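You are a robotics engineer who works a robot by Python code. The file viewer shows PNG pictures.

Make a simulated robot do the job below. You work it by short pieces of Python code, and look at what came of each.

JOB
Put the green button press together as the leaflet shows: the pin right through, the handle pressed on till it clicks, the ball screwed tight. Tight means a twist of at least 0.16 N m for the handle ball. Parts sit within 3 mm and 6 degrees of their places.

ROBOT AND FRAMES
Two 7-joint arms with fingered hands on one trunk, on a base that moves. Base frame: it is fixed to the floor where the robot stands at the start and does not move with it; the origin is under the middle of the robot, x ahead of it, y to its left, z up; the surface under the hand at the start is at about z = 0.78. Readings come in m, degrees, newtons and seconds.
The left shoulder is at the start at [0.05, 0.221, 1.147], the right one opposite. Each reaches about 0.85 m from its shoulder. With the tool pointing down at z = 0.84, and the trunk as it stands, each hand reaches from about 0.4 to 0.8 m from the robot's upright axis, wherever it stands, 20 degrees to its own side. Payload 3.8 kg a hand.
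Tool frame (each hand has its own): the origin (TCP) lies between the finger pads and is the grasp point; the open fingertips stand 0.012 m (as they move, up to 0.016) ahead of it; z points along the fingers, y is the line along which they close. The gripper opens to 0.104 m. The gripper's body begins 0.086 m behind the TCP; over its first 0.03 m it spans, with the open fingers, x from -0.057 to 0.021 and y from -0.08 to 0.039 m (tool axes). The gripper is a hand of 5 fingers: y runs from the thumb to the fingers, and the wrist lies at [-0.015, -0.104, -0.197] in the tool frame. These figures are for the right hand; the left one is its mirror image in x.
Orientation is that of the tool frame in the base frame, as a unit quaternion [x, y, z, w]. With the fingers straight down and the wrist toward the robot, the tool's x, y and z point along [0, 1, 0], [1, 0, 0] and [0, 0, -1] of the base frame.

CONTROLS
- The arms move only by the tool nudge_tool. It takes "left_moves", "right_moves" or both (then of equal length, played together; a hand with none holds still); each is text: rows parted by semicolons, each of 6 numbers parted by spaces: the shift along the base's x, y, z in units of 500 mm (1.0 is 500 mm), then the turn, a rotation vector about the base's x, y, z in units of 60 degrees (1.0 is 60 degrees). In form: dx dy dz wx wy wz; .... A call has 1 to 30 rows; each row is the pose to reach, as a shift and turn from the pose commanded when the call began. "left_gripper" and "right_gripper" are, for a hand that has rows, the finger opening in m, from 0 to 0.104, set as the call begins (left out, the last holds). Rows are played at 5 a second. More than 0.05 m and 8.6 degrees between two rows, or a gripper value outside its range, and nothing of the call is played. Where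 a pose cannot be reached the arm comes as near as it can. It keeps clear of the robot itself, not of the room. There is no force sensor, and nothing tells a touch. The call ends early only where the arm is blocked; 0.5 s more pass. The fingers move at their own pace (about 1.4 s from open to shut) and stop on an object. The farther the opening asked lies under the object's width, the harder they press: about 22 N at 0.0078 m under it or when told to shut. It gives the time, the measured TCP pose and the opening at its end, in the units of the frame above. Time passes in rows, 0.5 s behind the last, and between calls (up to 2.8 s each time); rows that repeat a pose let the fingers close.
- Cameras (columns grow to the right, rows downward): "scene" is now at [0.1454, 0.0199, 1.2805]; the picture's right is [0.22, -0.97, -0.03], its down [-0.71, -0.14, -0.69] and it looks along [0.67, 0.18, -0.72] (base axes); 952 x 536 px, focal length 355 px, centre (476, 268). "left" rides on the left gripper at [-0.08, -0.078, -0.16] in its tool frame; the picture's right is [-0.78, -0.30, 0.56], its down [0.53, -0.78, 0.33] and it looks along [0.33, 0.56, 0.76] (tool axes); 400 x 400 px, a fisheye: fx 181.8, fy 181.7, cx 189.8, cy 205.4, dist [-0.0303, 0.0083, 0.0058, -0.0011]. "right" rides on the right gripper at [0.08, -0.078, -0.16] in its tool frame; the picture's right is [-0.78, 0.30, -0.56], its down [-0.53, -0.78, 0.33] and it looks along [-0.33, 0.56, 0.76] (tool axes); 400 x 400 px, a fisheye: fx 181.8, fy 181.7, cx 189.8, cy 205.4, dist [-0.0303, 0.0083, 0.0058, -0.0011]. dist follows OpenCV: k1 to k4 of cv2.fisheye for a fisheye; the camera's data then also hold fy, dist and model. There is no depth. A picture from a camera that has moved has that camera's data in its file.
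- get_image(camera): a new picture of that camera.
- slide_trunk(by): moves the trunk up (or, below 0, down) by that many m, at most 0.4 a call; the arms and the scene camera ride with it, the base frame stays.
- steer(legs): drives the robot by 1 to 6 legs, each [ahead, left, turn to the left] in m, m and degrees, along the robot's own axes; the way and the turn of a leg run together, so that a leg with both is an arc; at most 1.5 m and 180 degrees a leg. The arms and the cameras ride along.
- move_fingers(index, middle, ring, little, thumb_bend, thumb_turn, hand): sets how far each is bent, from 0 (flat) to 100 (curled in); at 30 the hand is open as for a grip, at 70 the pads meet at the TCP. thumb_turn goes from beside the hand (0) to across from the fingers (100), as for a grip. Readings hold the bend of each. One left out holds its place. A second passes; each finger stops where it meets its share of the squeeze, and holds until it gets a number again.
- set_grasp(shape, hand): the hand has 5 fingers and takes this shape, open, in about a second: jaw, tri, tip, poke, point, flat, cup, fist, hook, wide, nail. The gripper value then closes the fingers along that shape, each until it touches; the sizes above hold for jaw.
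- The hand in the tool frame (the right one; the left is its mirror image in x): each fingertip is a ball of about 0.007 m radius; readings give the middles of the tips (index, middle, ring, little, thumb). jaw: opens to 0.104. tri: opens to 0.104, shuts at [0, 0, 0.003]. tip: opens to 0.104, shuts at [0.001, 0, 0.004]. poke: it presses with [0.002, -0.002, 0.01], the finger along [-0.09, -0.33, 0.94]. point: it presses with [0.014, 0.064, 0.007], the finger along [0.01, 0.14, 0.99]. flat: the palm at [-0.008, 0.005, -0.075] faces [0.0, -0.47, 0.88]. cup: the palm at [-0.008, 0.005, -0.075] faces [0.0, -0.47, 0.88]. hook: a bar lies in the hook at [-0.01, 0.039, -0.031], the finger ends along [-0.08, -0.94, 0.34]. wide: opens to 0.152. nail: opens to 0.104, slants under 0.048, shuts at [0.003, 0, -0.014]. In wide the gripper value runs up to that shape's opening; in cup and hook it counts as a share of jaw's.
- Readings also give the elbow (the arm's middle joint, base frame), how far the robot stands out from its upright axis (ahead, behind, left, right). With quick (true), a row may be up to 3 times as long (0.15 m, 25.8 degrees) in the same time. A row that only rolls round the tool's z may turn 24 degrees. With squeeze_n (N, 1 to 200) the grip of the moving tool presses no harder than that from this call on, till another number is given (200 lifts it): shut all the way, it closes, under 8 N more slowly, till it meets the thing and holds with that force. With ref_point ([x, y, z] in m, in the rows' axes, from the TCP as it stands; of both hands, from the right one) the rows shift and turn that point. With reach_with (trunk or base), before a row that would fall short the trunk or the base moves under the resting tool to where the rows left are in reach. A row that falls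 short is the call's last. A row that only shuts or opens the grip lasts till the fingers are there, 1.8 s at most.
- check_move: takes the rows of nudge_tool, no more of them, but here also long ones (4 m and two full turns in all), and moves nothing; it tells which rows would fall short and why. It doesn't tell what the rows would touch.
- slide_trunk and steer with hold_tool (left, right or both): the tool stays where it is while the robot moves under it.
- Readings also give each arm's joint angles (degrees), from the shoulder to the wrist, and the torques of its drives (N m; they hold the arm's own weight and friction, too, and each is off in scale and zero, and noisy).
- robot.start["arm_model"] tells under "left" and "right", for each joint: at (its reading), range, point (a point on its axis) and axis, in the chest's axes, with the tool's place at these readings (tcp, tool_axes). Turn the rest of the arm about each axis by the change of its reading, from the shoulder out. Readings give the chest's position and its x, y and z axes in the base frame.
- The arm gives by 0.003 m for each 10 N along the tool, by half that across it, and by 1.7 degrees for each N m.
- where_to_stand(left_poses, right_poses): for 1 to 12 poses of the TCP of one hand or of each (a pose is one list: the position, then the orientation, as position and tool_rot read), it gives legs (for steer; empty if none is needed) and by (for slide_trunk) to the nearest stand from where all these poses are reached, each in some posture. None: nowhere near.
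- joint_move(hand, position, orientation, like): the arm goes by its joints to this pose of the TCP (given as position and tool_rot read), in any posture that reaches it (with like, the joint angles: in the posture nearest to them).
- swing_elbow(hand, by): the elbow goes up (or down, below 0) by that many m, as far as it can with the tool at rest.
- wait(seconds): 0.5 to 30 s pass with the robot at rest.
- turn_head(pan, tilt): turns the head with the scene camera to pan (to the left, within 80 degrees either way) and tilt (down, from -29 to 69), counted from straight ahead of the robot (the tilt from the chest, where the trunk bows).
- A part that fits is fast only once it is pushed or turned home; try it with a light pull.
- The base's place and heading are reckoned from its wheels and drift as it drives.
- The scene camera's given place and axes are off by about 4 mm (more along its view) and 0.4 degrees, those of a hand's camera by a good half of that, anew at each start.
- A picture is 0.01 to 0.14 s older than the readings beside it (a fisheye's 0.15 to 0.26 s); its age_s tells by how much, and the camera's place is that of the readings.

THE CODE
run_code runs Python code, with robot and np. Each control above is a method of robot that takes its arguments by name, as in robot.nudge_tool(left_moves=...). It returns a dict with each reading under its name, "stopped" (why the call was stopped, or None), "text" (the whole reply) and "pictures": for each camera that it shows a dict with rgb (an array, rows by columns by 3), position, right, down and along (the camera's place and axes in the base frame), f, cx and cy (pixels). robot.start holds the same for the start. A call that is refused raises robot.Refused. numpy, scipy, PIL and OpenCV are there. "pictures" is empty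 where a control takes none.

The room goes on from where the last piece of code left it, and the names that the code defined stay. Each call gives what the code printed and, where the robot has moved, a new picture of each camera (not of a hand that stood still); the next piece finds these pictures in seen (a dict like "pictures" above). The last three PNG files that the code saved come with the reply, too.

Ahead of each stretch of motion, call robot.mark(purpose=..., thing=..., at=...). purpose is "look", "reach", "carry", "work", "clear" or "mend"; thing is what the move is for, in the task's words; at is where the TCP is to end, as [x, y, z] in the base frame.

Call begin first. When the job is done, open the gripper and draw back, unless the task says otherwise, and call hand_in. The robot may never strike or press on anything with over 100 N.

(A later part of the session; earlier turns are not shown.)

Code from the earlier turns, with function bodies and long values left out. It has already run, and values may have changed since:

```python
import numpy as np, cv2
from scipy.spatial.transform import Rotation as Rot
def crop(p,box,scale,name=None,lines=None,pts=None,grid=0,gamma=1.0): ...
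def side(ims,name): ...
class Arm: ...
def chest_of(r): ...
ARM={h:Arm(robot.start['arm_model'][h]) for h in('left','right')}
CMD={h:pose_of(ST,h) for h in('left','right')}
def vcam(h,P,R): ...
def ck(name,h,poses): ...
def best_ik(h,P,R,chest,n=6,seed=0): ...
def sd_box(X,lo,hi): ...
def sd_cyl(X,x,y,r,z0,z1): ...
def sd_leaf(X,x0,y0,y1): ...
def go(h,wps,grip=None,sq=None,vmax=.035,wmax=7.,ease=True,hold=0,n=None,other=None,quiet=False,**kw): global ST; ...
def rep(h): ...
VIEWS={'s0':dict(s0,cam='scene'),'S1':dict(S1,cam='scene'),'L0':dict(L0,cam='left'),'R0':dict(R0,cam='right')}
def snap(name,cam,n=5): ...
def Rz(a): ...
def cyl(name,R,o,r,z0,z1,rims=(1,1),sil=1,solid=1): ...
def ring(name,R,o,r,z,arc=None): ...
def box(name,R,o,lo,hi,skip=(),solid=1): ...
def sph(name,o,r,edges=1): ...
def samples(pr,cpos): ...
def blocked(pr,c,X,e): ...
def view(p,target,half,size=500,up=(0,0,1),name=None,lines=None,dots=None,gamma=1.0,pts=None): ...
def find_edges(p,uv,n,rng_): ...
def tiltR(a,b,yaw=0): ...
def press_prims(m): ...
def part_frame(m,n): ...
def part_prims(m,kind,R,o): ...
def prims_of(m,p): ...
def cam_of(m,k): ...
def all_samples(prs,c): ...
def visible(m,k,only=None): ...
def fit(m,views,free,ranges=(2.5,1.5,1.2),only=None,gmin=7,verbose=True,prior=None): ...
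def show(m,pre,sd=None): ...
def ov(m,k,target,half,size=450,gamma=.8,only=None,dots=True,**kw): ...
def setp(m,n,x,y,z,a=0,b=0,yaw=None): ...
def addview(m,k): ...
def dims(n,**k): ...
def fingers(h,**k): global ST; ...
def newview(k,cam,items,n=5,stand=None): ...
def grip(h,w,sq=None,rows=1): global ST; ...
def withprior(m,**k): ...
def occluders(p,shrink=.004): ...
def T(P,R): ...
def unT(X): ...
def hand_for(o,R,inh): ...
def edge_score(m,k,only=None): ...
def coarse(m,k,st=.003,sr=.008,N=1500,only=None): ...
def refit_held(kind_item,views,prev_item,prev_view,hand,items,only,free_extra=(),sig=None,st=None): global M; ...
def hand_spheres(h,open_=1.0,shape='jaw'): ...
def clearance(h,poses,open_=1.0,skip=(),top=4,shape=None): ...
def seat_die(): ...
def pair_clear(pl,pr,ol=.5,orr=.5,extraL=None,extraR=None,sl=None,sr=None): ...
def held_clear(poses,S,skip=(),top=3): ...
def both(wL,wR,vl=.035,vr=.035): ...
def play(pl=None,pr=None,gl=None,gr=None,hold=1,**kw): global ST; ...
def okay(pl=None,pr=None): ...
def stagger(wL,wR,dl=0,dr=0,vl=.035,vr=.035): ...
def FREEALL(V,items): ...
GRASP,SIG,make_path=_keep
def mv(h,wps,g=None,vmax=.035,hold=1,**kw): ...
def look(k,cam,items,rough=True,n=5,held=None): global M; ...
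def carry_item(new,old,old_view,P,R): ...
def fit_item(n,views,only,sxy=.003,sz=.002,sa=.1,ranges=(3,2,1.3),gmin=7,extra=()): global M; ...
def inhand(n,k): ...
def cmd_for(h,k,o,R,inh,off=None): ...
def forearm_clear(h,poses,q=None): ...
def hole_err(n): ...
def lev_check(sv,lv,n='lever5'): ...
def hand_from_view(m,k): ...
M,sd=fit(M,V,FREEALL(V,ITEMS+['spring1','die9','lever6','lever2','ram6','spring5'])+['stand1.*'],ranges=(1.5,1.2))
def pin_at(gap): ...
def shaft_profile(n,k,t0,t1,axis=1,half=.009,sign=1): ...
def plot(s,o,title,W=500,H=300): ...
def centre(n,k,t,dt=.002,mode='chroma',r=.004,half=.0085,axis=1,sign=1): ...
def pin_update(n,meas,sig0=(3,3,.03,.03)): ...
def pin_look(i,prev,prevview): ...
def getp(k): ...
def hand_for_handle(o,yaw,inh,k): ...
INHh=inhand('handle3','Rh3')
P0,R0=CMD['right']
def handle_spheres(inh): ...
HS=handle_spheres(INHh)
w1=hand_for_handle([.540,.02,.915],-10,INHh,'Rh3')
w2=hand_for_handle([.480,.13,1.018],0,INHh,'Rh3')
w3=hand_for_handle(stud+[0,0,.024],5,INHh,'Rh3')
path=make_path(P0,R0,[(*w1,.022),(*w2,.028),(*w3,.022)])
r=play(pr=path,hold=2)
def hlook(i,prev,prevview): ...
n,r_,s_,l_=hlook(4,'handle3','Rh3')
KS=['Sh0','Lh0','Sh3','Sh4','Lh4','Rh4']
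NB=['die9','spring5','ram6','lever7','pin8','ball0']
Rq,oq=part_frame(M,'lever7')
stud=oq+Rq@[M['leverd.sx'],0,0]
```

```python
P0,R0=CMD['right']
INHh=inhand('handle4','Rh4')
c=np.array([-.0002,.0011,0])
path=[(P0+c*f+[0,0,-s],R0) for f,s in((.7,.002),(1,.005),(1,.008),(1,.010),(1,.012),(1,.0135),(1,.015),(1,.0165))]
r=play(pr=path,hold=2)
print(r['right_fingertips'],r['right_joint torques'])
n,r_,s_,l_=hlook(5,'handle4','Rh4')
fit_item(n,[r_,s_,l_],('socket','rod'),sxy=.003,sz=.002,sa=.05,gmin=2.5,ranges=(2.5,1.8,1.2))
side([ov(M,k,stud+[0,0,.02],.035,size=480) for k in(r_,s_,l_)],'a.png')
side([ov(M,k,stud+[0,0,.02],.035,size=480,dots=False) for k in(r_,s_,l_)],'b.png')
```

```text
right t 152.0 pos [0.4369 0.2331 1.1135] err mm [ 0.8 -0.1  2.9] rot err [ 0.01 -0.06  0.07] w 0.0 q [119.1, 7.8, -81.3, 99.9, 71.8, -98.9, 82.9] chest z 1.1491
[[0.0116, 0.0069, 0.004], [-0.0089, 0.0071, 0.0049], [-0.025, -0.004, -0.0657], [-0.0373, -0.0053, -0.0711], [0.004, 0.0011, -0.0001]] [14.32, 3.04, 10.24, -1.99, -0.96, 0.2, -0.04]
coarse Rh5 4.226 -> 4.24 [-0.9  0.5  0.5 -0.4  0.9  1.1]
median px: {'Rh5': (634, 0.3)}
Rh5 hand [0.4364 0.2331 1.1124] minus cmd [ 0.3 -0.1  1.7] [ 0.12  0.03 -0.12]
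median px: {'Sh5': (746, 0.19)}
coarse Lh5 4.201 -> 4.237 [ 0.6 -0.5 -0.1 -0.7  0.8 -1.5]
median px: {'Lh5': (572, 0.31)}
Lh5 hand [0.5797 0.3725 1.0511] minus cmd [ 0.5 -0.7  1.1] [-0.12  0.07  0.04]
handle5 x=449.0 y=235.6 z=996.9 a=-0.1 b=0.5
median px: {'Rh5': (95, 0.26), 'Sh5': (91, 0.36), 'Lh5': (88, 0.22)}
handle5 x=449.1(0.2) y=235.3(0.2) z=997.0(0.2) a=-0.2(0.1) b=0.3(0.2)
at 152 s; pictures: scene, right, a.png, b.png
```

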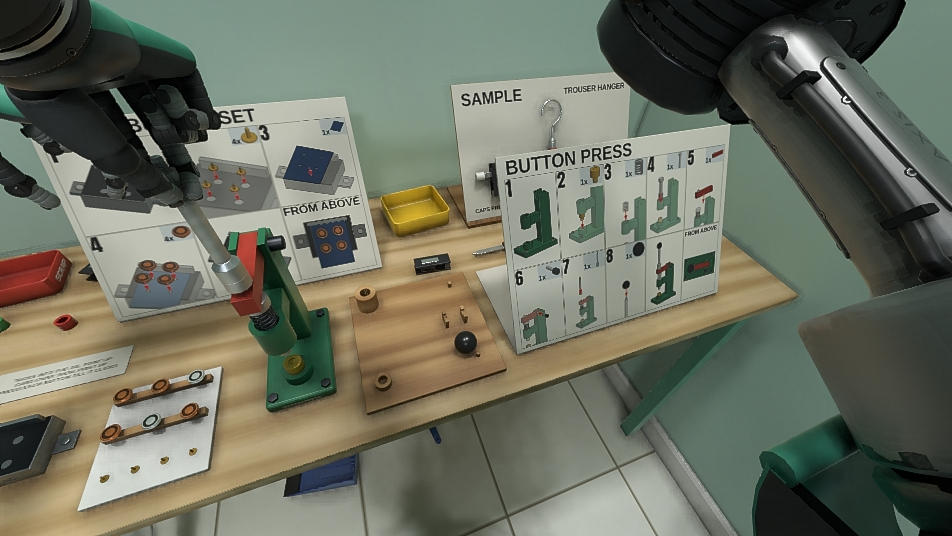

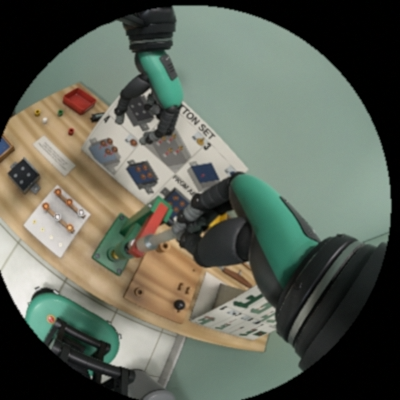

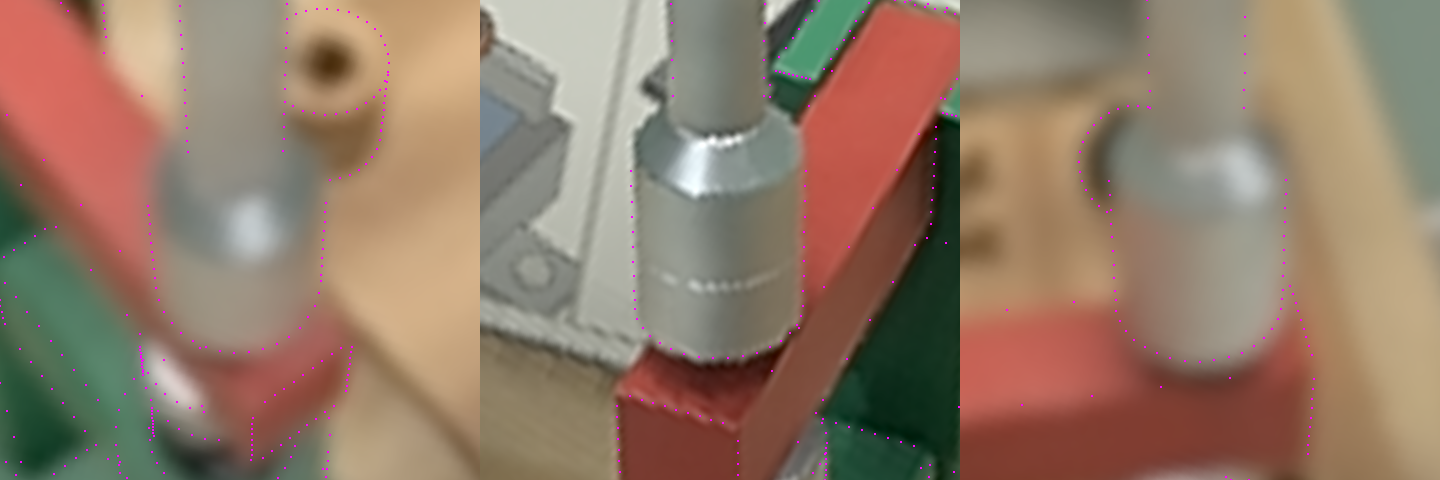

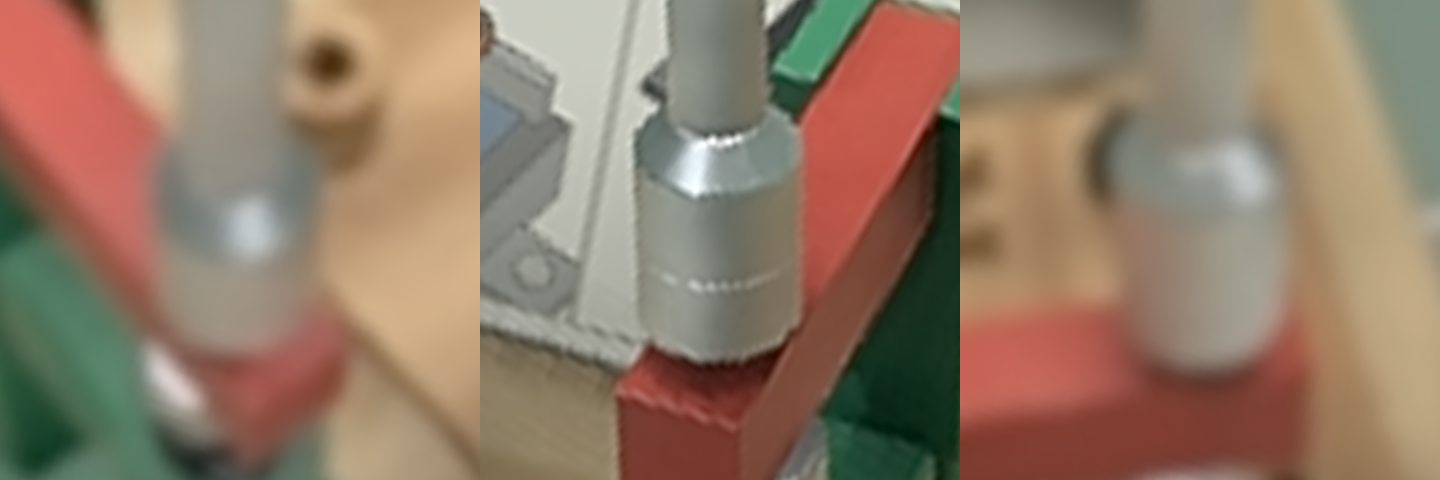

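```python
P0,R0=CMD['right']; HTOUCH=P0+[0,0,-.007]
robot.mark(purpose='work',thing='handle',at=list(map(float,P0+[0,0,-.011])))
path=[(P0+[0,0,-s],R0) for s in(.0015,.003,.0045,.006,.0075,.009,.010,.011)]
r=play(pr=path,hold=2)
print(r['right_fingertips'],r['right_joint torques'])
n,r_,s_,l_=hlook(6,'handle5','Rh5')
fit_item(n,[r_,s_,l_],('socket','rod'),sxy=.003,sz=.003,sa=.05,gmin=2.5,ranges=(3,2.5,1.8,1.2))
side([ov(M,k,stud+[0,0,.01],.035,size=480) for k in(r_,s_,l_)],'a.png')
side([ov(M,k,stud+[0,0,.01],.035,size=480,dots=False) for k in(r_,s_,l_)],'b.png')
side([crop(getp(k),(130,195,220,265),7,gamma=.5) for k in('Rh5','Rh6')],'c.png')
```

```text
right t 154.1 pos [0.4361 0.2319 1.1052] err mm [-0.  -1.3  5.6] rot err [ 0.35 -0.37  0.09] w 0.0 q [119.3, 8.2, -82.6, 101.0, 71.6, -97.8, 84.1] chest z 1.1501
[[0.0129, 0.0059, 0.0037], [-0.0089, 0.0071, 0.0049], [-0.025, -0.004, -0.0657], [-0.0373, -0.0053, -0.0711], [0.004, 0.0011, -0.0001]] [10.96, 1.86, 5.66, -0.76, -0.06, 0.06, -0.13]
coarse Rh6 4.419 -> 4.441 [ 0.2 -2.1 -0.9 -1.   0.5  1.5]
median px: {'Rh6': (648, 0.33)}
Rh6 hand [0.4353 0.2332 1.1055] minus cmd [-0.8 -0.   5.9] [ 0.28 -0.46 -0.13]
median px: {'Sh6': (742, 0.2)}
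coarse Lh6 4.256 -> 4.289 [-0.2 -0.2  0.2 -1.1  0.2 -1.3]
median px: {'Lh6': (563, 0.32)}
Lh6 hand [0.5788 0.3724 1.0516] minus cmd [-0.4 -0.8  1.6] [-0.13  0.02  0.03]
handle6 x=448.9 y=235.7 z=990.3 a=-0.1 b=-0.1
median px: {'Rh6': (95, 0.33), 'Sh6': (89, 0.31), 'Lh6': (99, 0.28)}
handle6 x=448.9(0.2) y=235.2(0.2) z=990.4(0.2) a=-0.2(0.1) b=-0.1(0.2)
at 154 s; pictures: scene, right, a.png, b.png, c.png
```

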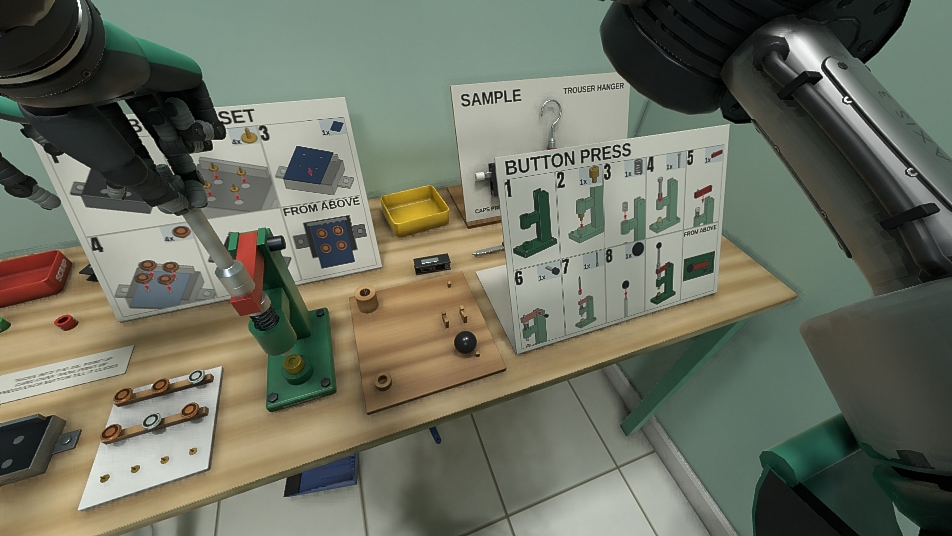

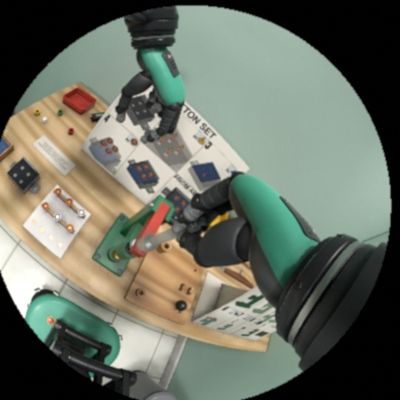

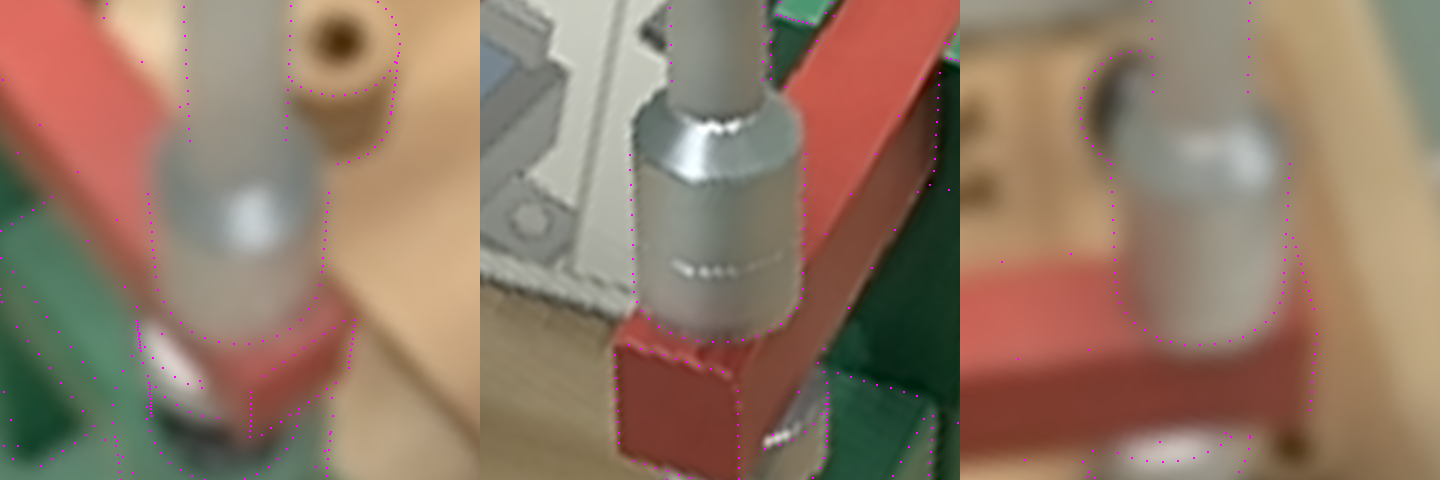

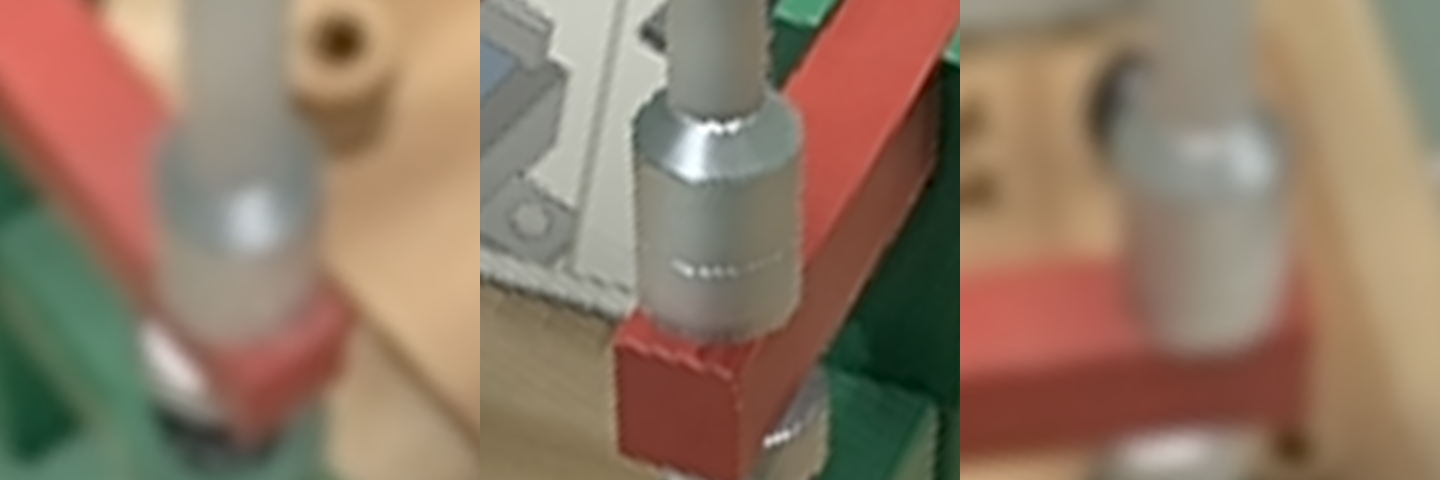

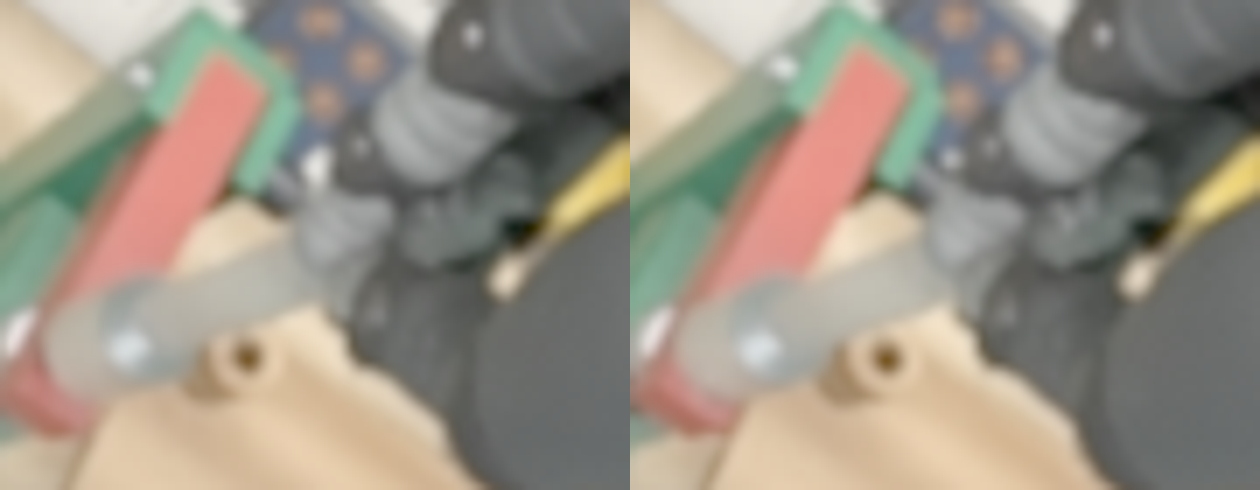

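```python
P0,R0=CMD['right']
path=[(P0+[0,0,-s],R0) for s in(.001,.002,.003,.004)]
r=play(pr=path,hold=2)
print(r['right_fingertips'],r['right_joint torques'])
n,r_,s_,l_=hlook(7,'handle6','Rh6')
fit_item(n,[r_,s_,l_],('socket','rod'),sxy=.003,sz=.003,sa=.05,gmin=2.5,ranges=(3,2.5,1.8,1.2))
side([ov(M,k,stud+[0,0,.01],.022,size=480,dots=False) for k in('Sh5','Sh6','Sh7')],'a.png')
side([crop(getp(k),(130,195,220,265),7,gamma=.5) for k in('Rh6','Rh7')],'c.png')
```

```text
right t 155.4 pos [0.4362 0.2319 1.1049] err mm [ 0.1 -1.3  9.3] rot err [ 0.37 -0.7   0.02] w 0.0 q [119.2, 8.3, -82.6, 101.2, 71.3, -97.7, 84.2] chest z 1.1506
[[0.0129, 0.0059, 0.0037], [-0.0089, 0.0071, 0.0049], [-0.025, -0.004, -0.0657], [-0.0373, -0.0053, -0.0711], [0.004, 0.0011, -0.0001]] [7.74, 1.49, 2.96, 0.09, 0.45, -0.01, -0.19]
coarse Rh7 4.4 -> 4.435 [-0.7 -1.5 -0.9 -0.9  0.  -0.1]
median px: {'Rh7': (649, 0.32)}
Rh7 hand [0.4357 0.2328 1.1048] minus cmd [-0.4 -0.4  9.2] [ 0.49 -0.7  -0.12]
median px: {'Sh7': (742, 0.2)}
coarse Lh7 4.128 -> 4.242 [-0.7  0.3  1.6 -1.5  0.1 -0.8]
median px: {'Lh7': (565, 0.32)}
Lh7 hand [0.5781 0.3721 1.0519] minus cmd [-1.1 -1.1  1.9] [-0.16 -0.08 -0.07]
handle7 x=449.8 y=235.3 z=989.8 a=0.0 b=-0.3
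median px: {'Rh7': (92, 0.3), 'Sh7': (90, 0.34), 'Lh7': (94, 0.32)}
handle7 x=448.9(0.2) y=235.4(0.2) z=990.5(0.2) a=0.0(0.1) b=-0.1(0.2)
at 155 s; pictures: scene, a.png, c.png
```

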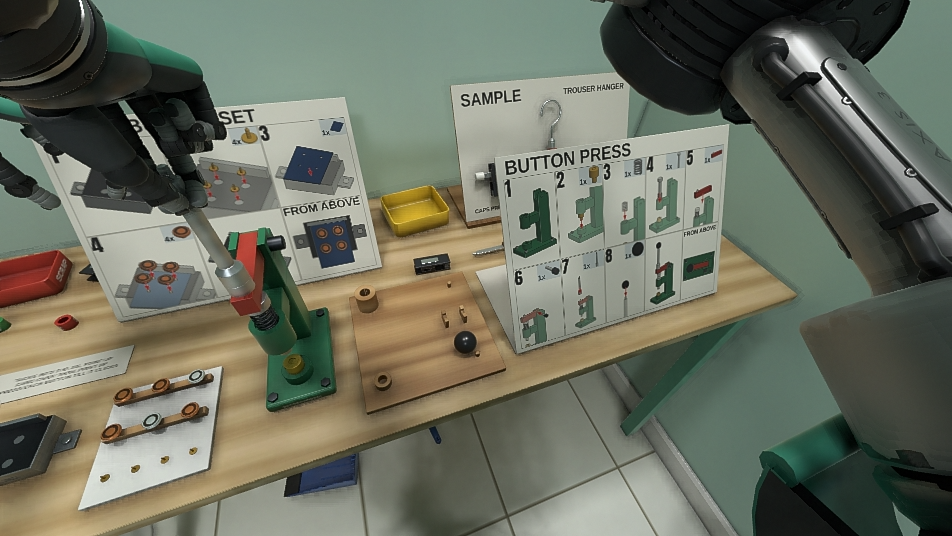

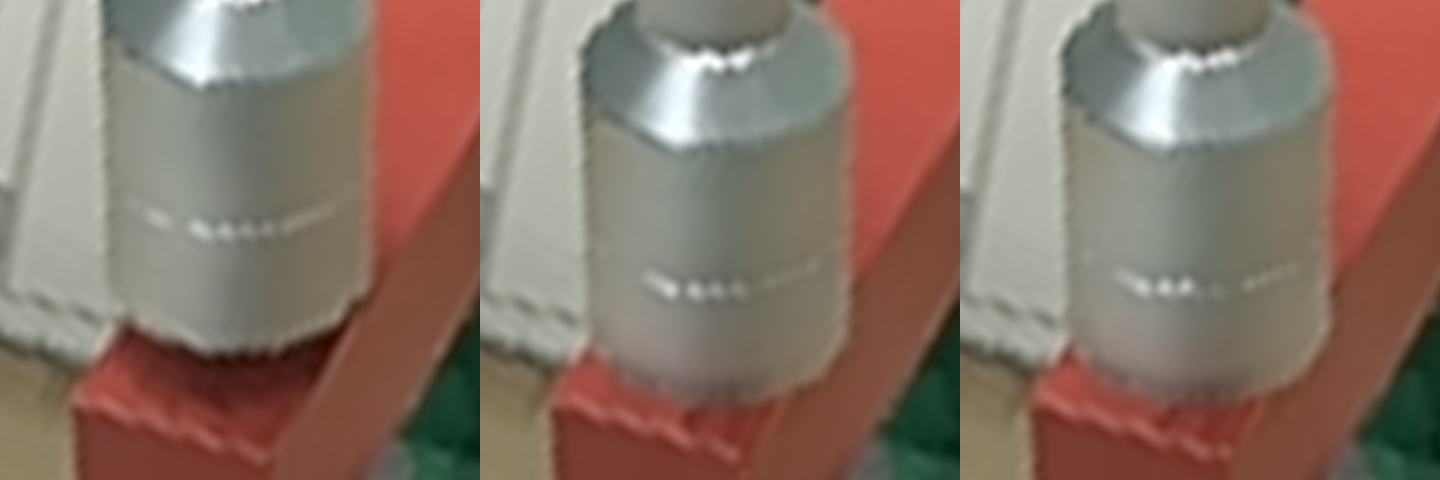

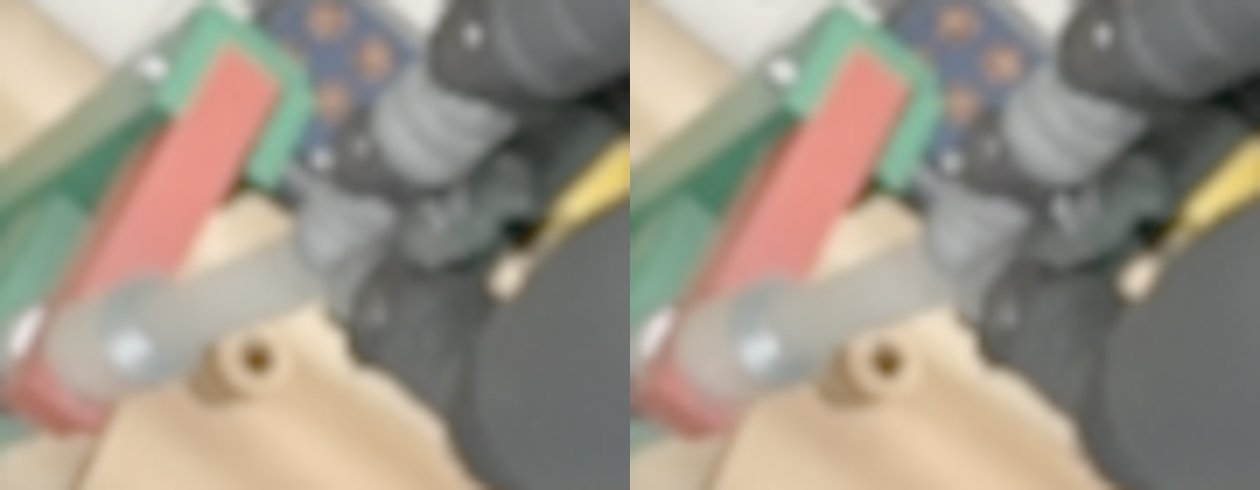

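```python
P0,R0=CMD['right']
print(HTOUCH,P0)
path=[(P0+[0,0,s],R0) for s in(.003,.006,.008,.0092,.0102,.011)]
r=play(pr=path,hold=2)
print(r['right_fingertips'],r['right_joint torques'])
n,r_,s_,l_=hlook(8,'handle7','Rh7')
fit_item(n,[r_,s_,l_],('socket','rod'),sxy=.003,sz=.003,sa=.05,gmin=2.5,ranges=(3,2.5,1.8,1.2))
side([ov(M,k,stud+[0,0,.005],.025,size=480,dots=dd) for k,dd in(('Sh7',False),('Sh8',False),('Sh8',True))],'a.png')
side([ov(M,k,stud+[.03,0,.0],.06,size=600) for k in('Lh7','Lh8')],'c.png')
```

```text
[0.4361 0.2332 1.1036] [0.4361 0.2332 1.0956]
right t 157.1 pos [0.4376 0.2343 1.1085] err mm [1.5 1.1 1.9] rot err [ 0.09  0.18 -0.1 ] w 0.0 q [119.3, 8.0, -82.2, 100.4, 72.0, -98.2, 83.4] chest z 1.1506
[[0.012, 0.0073, 0.0042], [-0.0089, 0.0071, 0.0049], [-0.025, -0.004, -0.0657], [-0.0373, -0.0053, -0.0711], [0.004, 0.0011, -0.0001]] [15.8, 3.4, 11.47, -2.17, -1.27, 0.2, 0.04]
coarse Rh8 4.248 -> 4.367 [-0.1 -2.9  0.3 -0.5  1.   0. ]
median px: {'Rh8': (617, 0.27)}
Rh8 hand [0.4368 0.233  1.1069] minus cmd [ 0.6 -0.3  0.3] [ 0.1   0.09 -0.07]
median px: {'Sh8': (743, 0.2)}
coarse Lh8 4.167 -> 4.22 [-0.2  0.2  1.4 -1.   0.  -0.8]
median px: {'Lh8': (580, 0.31)}
Lh8 hand [0.5797 0.3731 1.0519] minus cmd [ 0.5 -0.1  1.9] [-0.15  0.01  0.02]
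handle8 x=448.3 y=234.8 z=992.4 a=-0.3 b=0.7
median px: {'Rh8': (97, 0.32), 'Sh8': (90, 0.39), 'Lh8': (93, 0.31)}
handle8 x=449.4(0.2) y=235.4(0.2) z=991.2(0.2) a=-0.1(0.1) b=0.2(0.2)
at 157 s; pictures: scene, a.png, c.png
```

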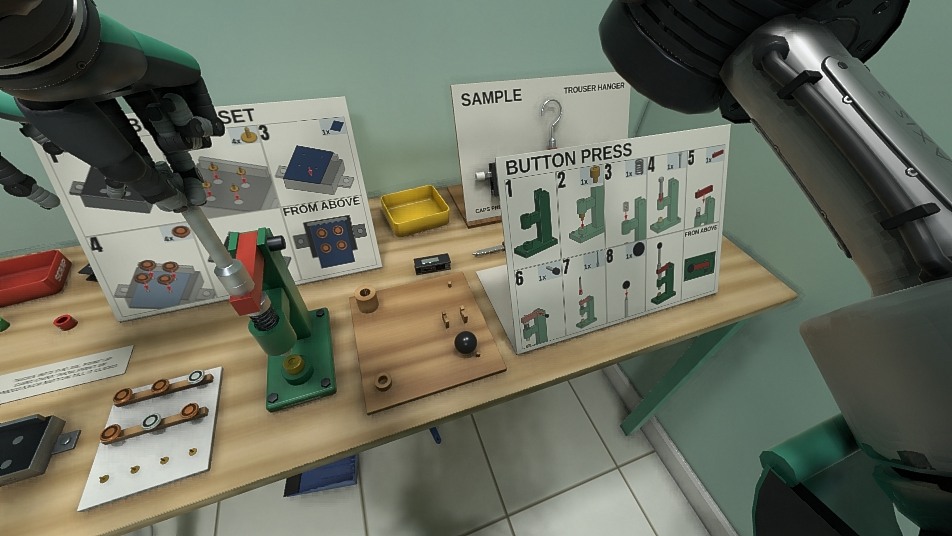

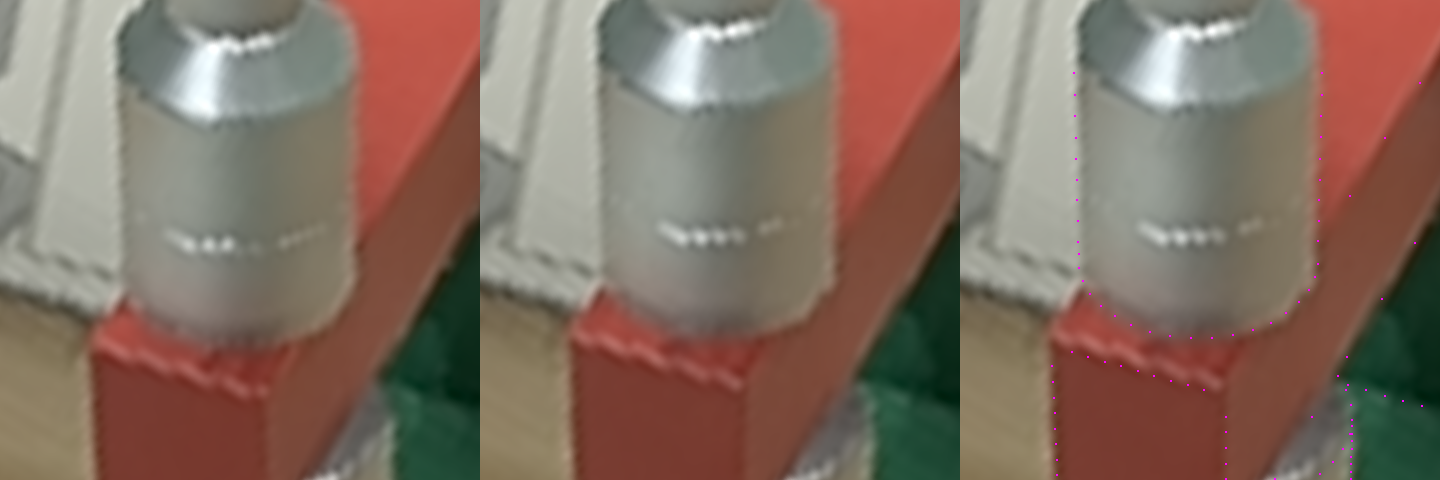

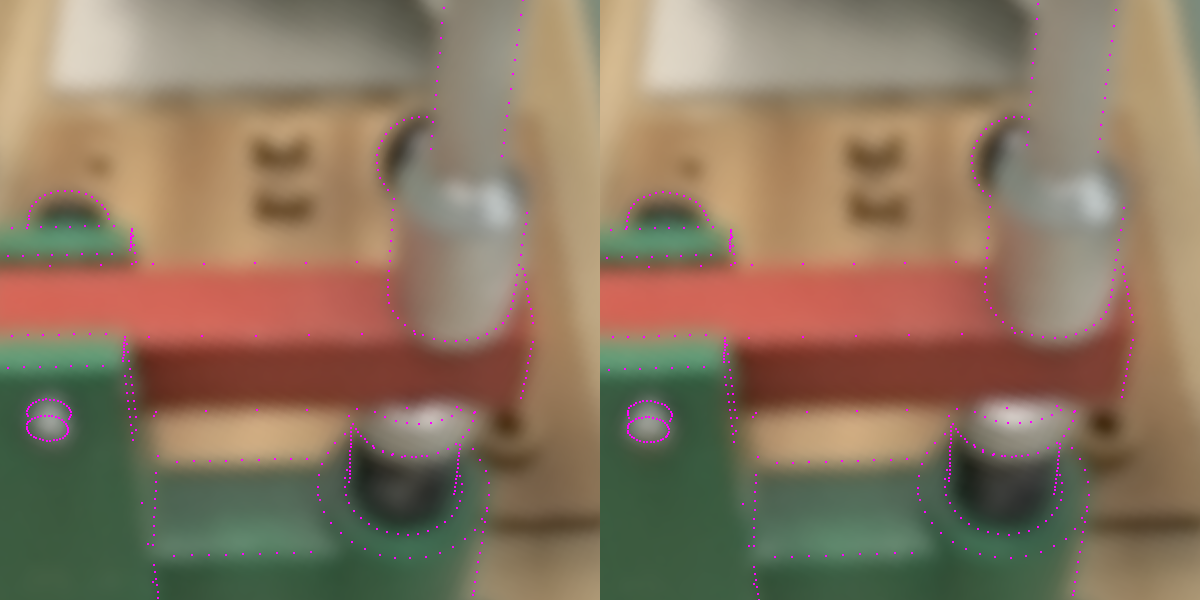

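```python
P0,R0=CMD['right']
path=[(P0+[0,0,s],R0) for s in(.0008,.0016)]
r=play(pr=path,hold=2)
print(r['right_fingertips'],r['right_joint torques'])
n,r_,s_,l_=hlook(9,'handle8','Rh8')
fit_item(n,[r_,s_,l_],('socket','rod'),sxy=.003,sz=.003,sa=.05,gmin=2.5,ranges=(3,2.5,1.8,1.2))
side([ov(M,k,stud+[0,0,.005],.025,size=480,dots=dd) for k,dd in(('Sh7',False),('Sh8',False),('Sh9',False))],'a.png')
side([crop(getp(k),(130,195,220,265),7,gamma=.5) for k in('Rh5','Rh9')],'c.png')
```

```text
right t 158.0 pos [0.4367 0.2343 1.1075] err mm [ 0.6  1.1 -0.7] rot err [0.08 0.18 0.06] w 0.0 q [119.3, 7.9, -82.1, 100.2, 72.1, -98.2, 83.3] chest z 1.1506
[[0.012, 0.0073, 0.0042], [-0.0089, 0.0071, 0.0049], [-0.025, -0.004, -0.0657], [-0.0373, -0.0053, -0.0711], [0.004, 0.0011, -0.0001]] [15.9, 3.88, 11.32, -1.99, -1.19, 0.2, 0.04]
coarse Rh9 3.955 -> 4.34 [ 0.8 -1.8  0.7 -1.5  2.2  0.1]
median px: {'Rh9': (626, 0.28)}
Rh9 hand [0.4374 0.2338 1.1075] minus cmd [ 1.3  0.5 -0.7] [ 0.04  0.19 -0.13]
median px: {'Sh9': (749, 0.21)}
coarse Lh9 4.259 -> 4.327 [-0.3  0.2  0.6 -1.2  0.3 -0.6]
median px: {'Lh9': (572, 0.34)}
Lh9 hand [0.58   0.3731 1.0518] minus cmd [ 0.8 -0.1  1.8] [-0.13  0.04  0.  ]
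handle9 x=449.8 y=236.0 z=991.8 a=-0.2 b=0.3
median px: {'Rh9': (96, 0.34), 'Sh9': (89, 0.39), 'Lh9': (92, 0.32)}
handle9 x=448.7(0.2) y=235.8(0.2) z=992.0(0.2) a=-0.4(0.1) b=0.8(0.2)
at 158 s; pictures: scene, a.png, c.png
```

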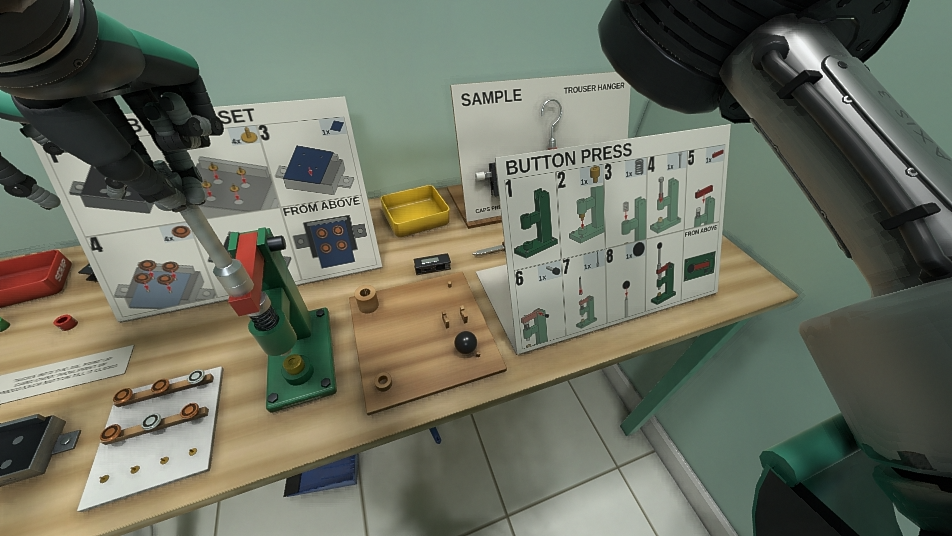

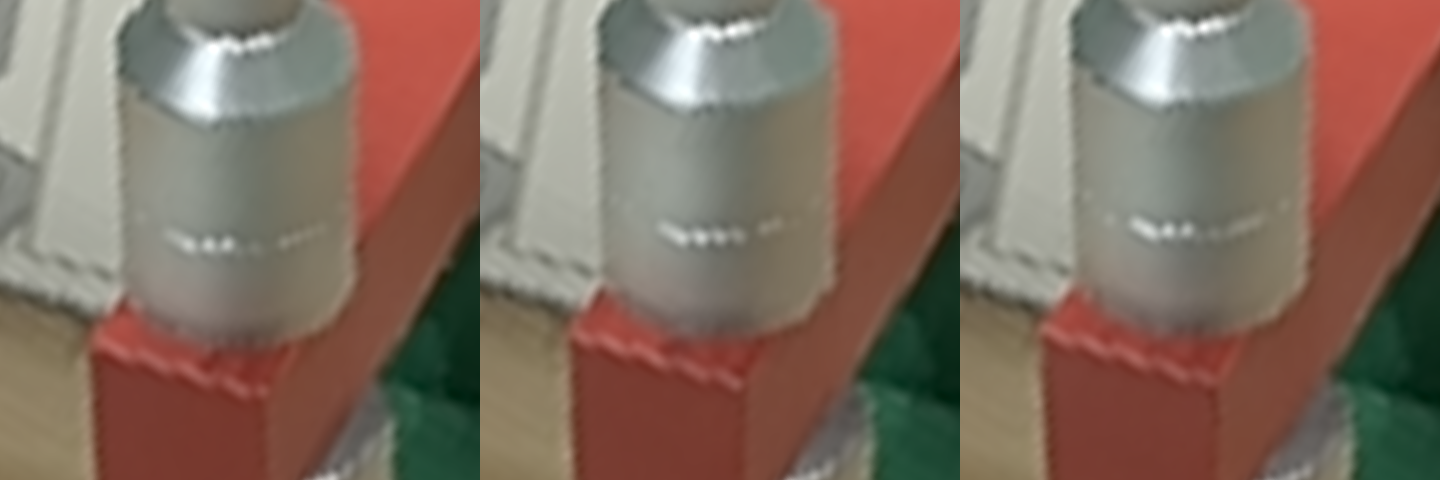

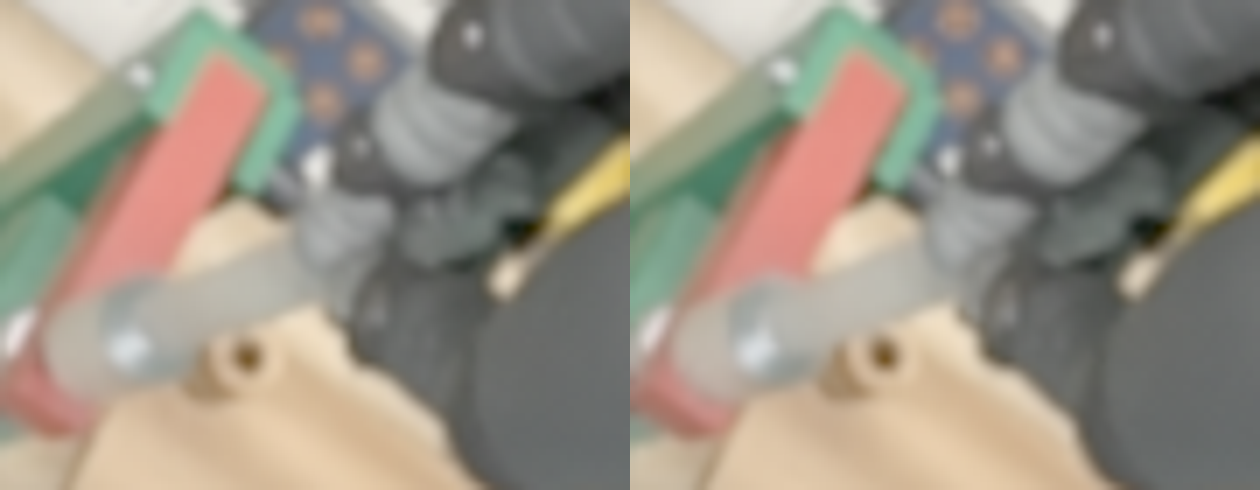

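```python
P0,R0=CMD['right']
robot.mark(purpose='clear',thing='handle',at=list(map(float,P0+[0,0,.045])))
Pn=np.array([P0[0]-.0003,P0[1]-.0003,1.1033])
r=play(pr=[(P0+(Pn-P0)*f,R0) for f in(.5,1)],hold=0)
r=robot.move_fingers(index=50,thumb_bend=52,hand='right'); ST=r; rep('right')
print(r['right_bend'],r['right_fingertips'],r['right_joint torques'])
setp(M,'handle10',*[M['handle7.'+c] for c in'xyzab'])
NA=NB+['handle10']
Ph,Rh=look('Rh10','right',NB,n=6); look('Sh10','scene',NB,rough=False,n=8); look('Lh10','left',NB,n=8)
for k in('Rh10','Sh10','Lh10'): VIEWS[k]['items'].append('handle10')
fit_item('handle10',['Rh10','Sh10','Lh10'],('socket','rod'),sxy=.003,sz=.003,sa=.05,gmin=2.5,ranges=(3,2.5,1.8,1.2))
side([ov(M,k,stud+[0,0,.07],.09,size=480) for k in('Rh10','Sh10','Lh10')],'a.png')
side([ov(M,k,stud+[0,0,.12],.035,size=480,gamma=.5) for k in('Rh10','Sh10','Lh10')],'b.png')
```

```text
right t 158.8 pos [0.4358 0.2332 1.1062] err mm [-0.   0.3  2.9] rot err [ 0.1  -0.14  0.07] w 0.0 q [119.1, 8.1, -82.3, 100.8, 71.7, -98.1, 83.8] chest z 1.15
right t 160.1 pos [0.433  0.2325 1.1068] err mm [-2.8 -0.4  3.5] rot err [ 0.26 -0.28  0.32] w 0.0317 q [119.1, 8.1, -82.2, 101.0, 71.8, -98.1, 83.7] chest z 1.1506
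[67.0, 65.0, 100.0, 100.0, 55.0, 100.0] [[0.0124, 0.013, 0.0018], [-0.01, 0.0127, 0.0051], [-0.025, -0.004, -0.0657], [-0.0353, -0.0048, -0.0706], [-0.0003, -0.0321, 0.0034]] [12.64, 5.52, 6.68, -2.89, -1.33, -0.03, 0.09]
coarse Rh10 4.369 -> 4.39 [-2.3 -2.  -1.5 -0.4  1.1  0.4]
median px: {'Rh10': (651, 0.34)}
Rh10 hand [0.433  0.233  1.1059] minus cmd [-2.8  0.1  2.6] [ 0.15 -0.18  0.2 ]
median px: {'Sh10': (742, 0.2)}
coarse Lh10 4.019 -> 4.282 [ 2.1 -0.2 -0.3  0.6  1.3 -0.5]
median px: {'Lh10': (559, 0.31)}
Lh10 hand [0.5782 0.3724 1.0523] minus cmd [-1.  -0.8  2.3] [-0.05 -0.07 -0.02]
median px: {'Rh10': (86, 0.32), 'Sh10': (77, 0.36), 'Lh10': (87, 0.36)}
handle10 x=449.0(0.2) y=235.6(0.2) z=992.1(0.2) a=0.3(0.2) b=0.7(0.2)
at 160 s; pictures: scene, right, a.png, b.png
```

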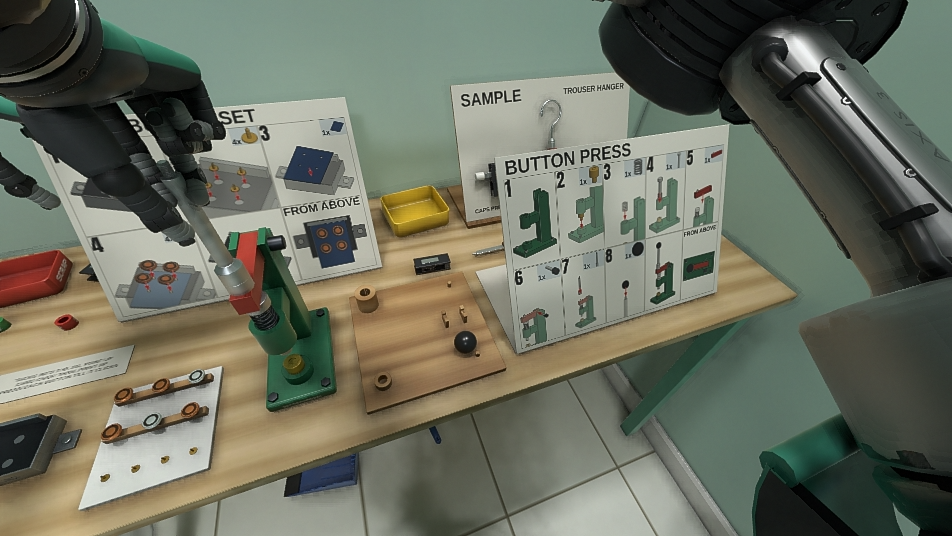

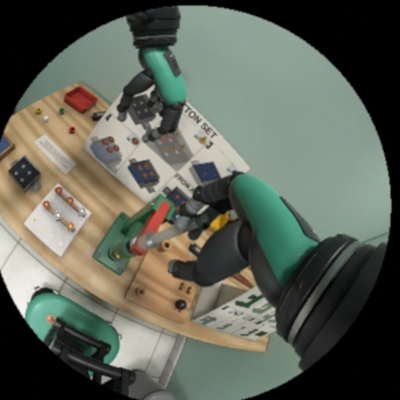

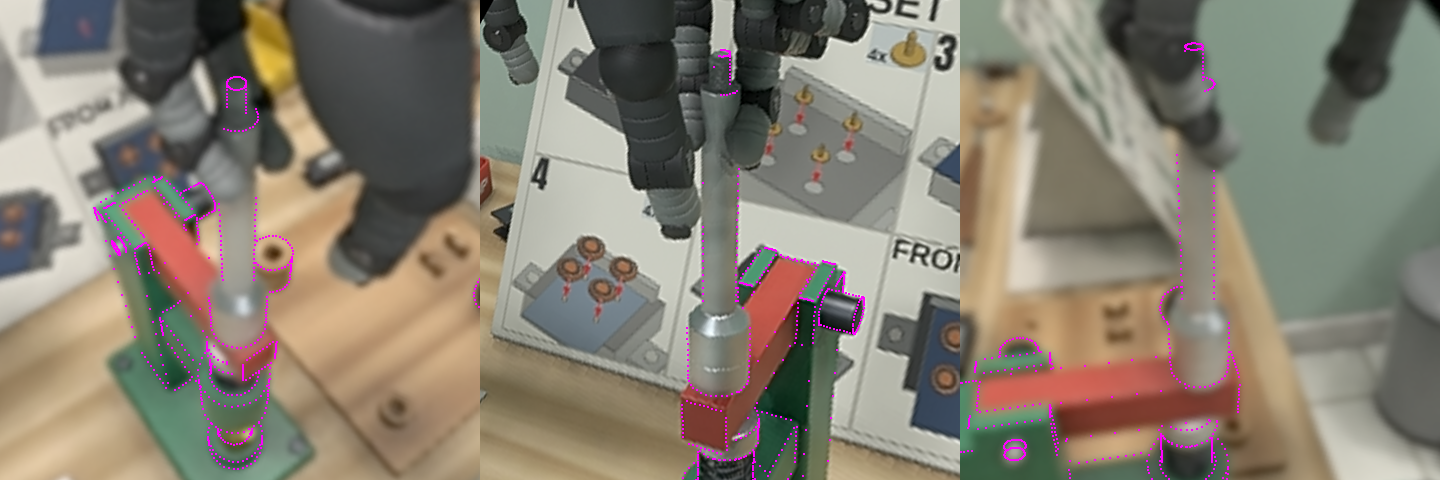

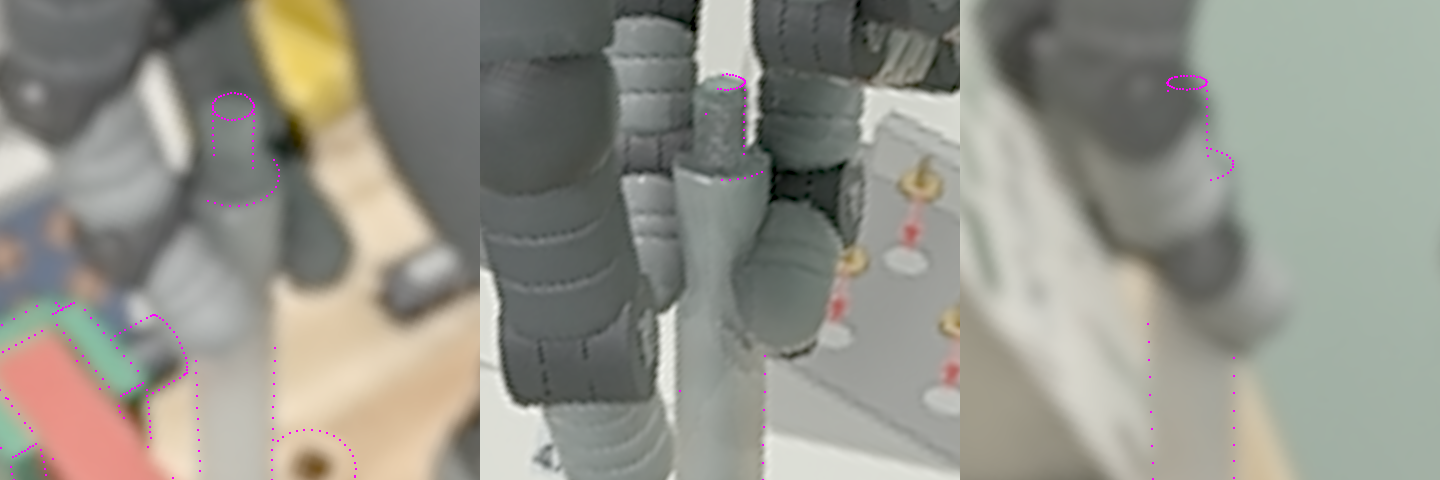

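```python
A=ARM['right']; c=chest_of(ST); q=np.radians(ST['right_joint angles'])
def jac(q):
    p0,R0_,_,_=A.fk(q,c); J=np.zeros((6,7))
    for i in range(7):
        dq=q.copy(); dq[i]+=1e-5; p,R_,_,_=A.fk(dq,c); J[:3,i]=(p-p0)/1e-5; J[3:,i]=Rot.from_matrix(R_@R0_.T).as_rotvec()/1e-5
    return J
J=jac(q); print(J.round(3))
base=np.array([14.6,3.9,10.2,-1.8,-.96,.2,.0]); sg=np.array([.6,.8,.4,.3,.06,.06,.06])
def force(tq,at=np.array([0,0,0.])):
    Jp=J[:3]+np.cross(J[3:].T,at).T
    return np.linalg.lstsq(Jp.T/sg[:,None],(np.array(tq)-base)/sg,rcond=None)[0].round(1)
for nm,tq in(('press13',[10.96,1.86,5.66,-0.76,-0.06,0.06,-0.13]),('press26',[7.74,1.49,2.96,0.09,0.45,-0.01,-0.19]),('pull',[15.8,3.4,11.47,-2.17,-1.27,0.2,0.04]),('pull2',[15.9,3.88,11.32,-1.99,-1.19,0.2,0.04]),('now',ST['right_joint torques'])):
    print(nm,force(tq,np.array([.014,0,.004])))
o,Rq=unT(inhand('handle10','Rh10'))
for t in(.10,.112,.129,.141): print(t,((o+Rq@[0,0,t])*1000).round(1))
side([ov(M,k,stud+[0,0,.13],.04,size=700,gamma=.45,dots=False) for k in('Lh9','Lh10')],'a.png')
side([ov(M,k,stud+[0,0,.125],.025,size=700,gamma=.5,dots=False) for k in('Sh10','Rh10')],'b.png')
```

```text
[[ 0.037  0.304 -0.11  -0.29  -0.191 -0.008  0.008]
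 [-0.    -0.345  0.17   0.047 -0.006  0.22   0.037]
 [ 0.383  0.116  0.355 -0.111 -0.115  0.008  0.007]
 [ 0.     0.357  0.925 -0.372 -0.096  0.761  0.649]
 [-1.     0.    -0.14  -0.135  0.99   0.005  0.002]
 [-0.    -0.934  0.354  0.918  0.106  0.649 -0.761]]
press13 [  2.3  -0.1 -10.6]
press26 [  4.1  -0.1 -17.6]
pull [-0.6 -0.1  3.3]
pull2 [-0.8 -0.1  3. ]
now [ 6.7 -0.5 -6.8]
0.1 [ 1.6 16.5 14.7]
0.112 [ 0.7 17.3  2.7]
0.129 [ -0.7  18.5 -14.2]
0.141 [ -1.6  19.3 -26.1]
at 160 s; pictures: a.png, b.png
```

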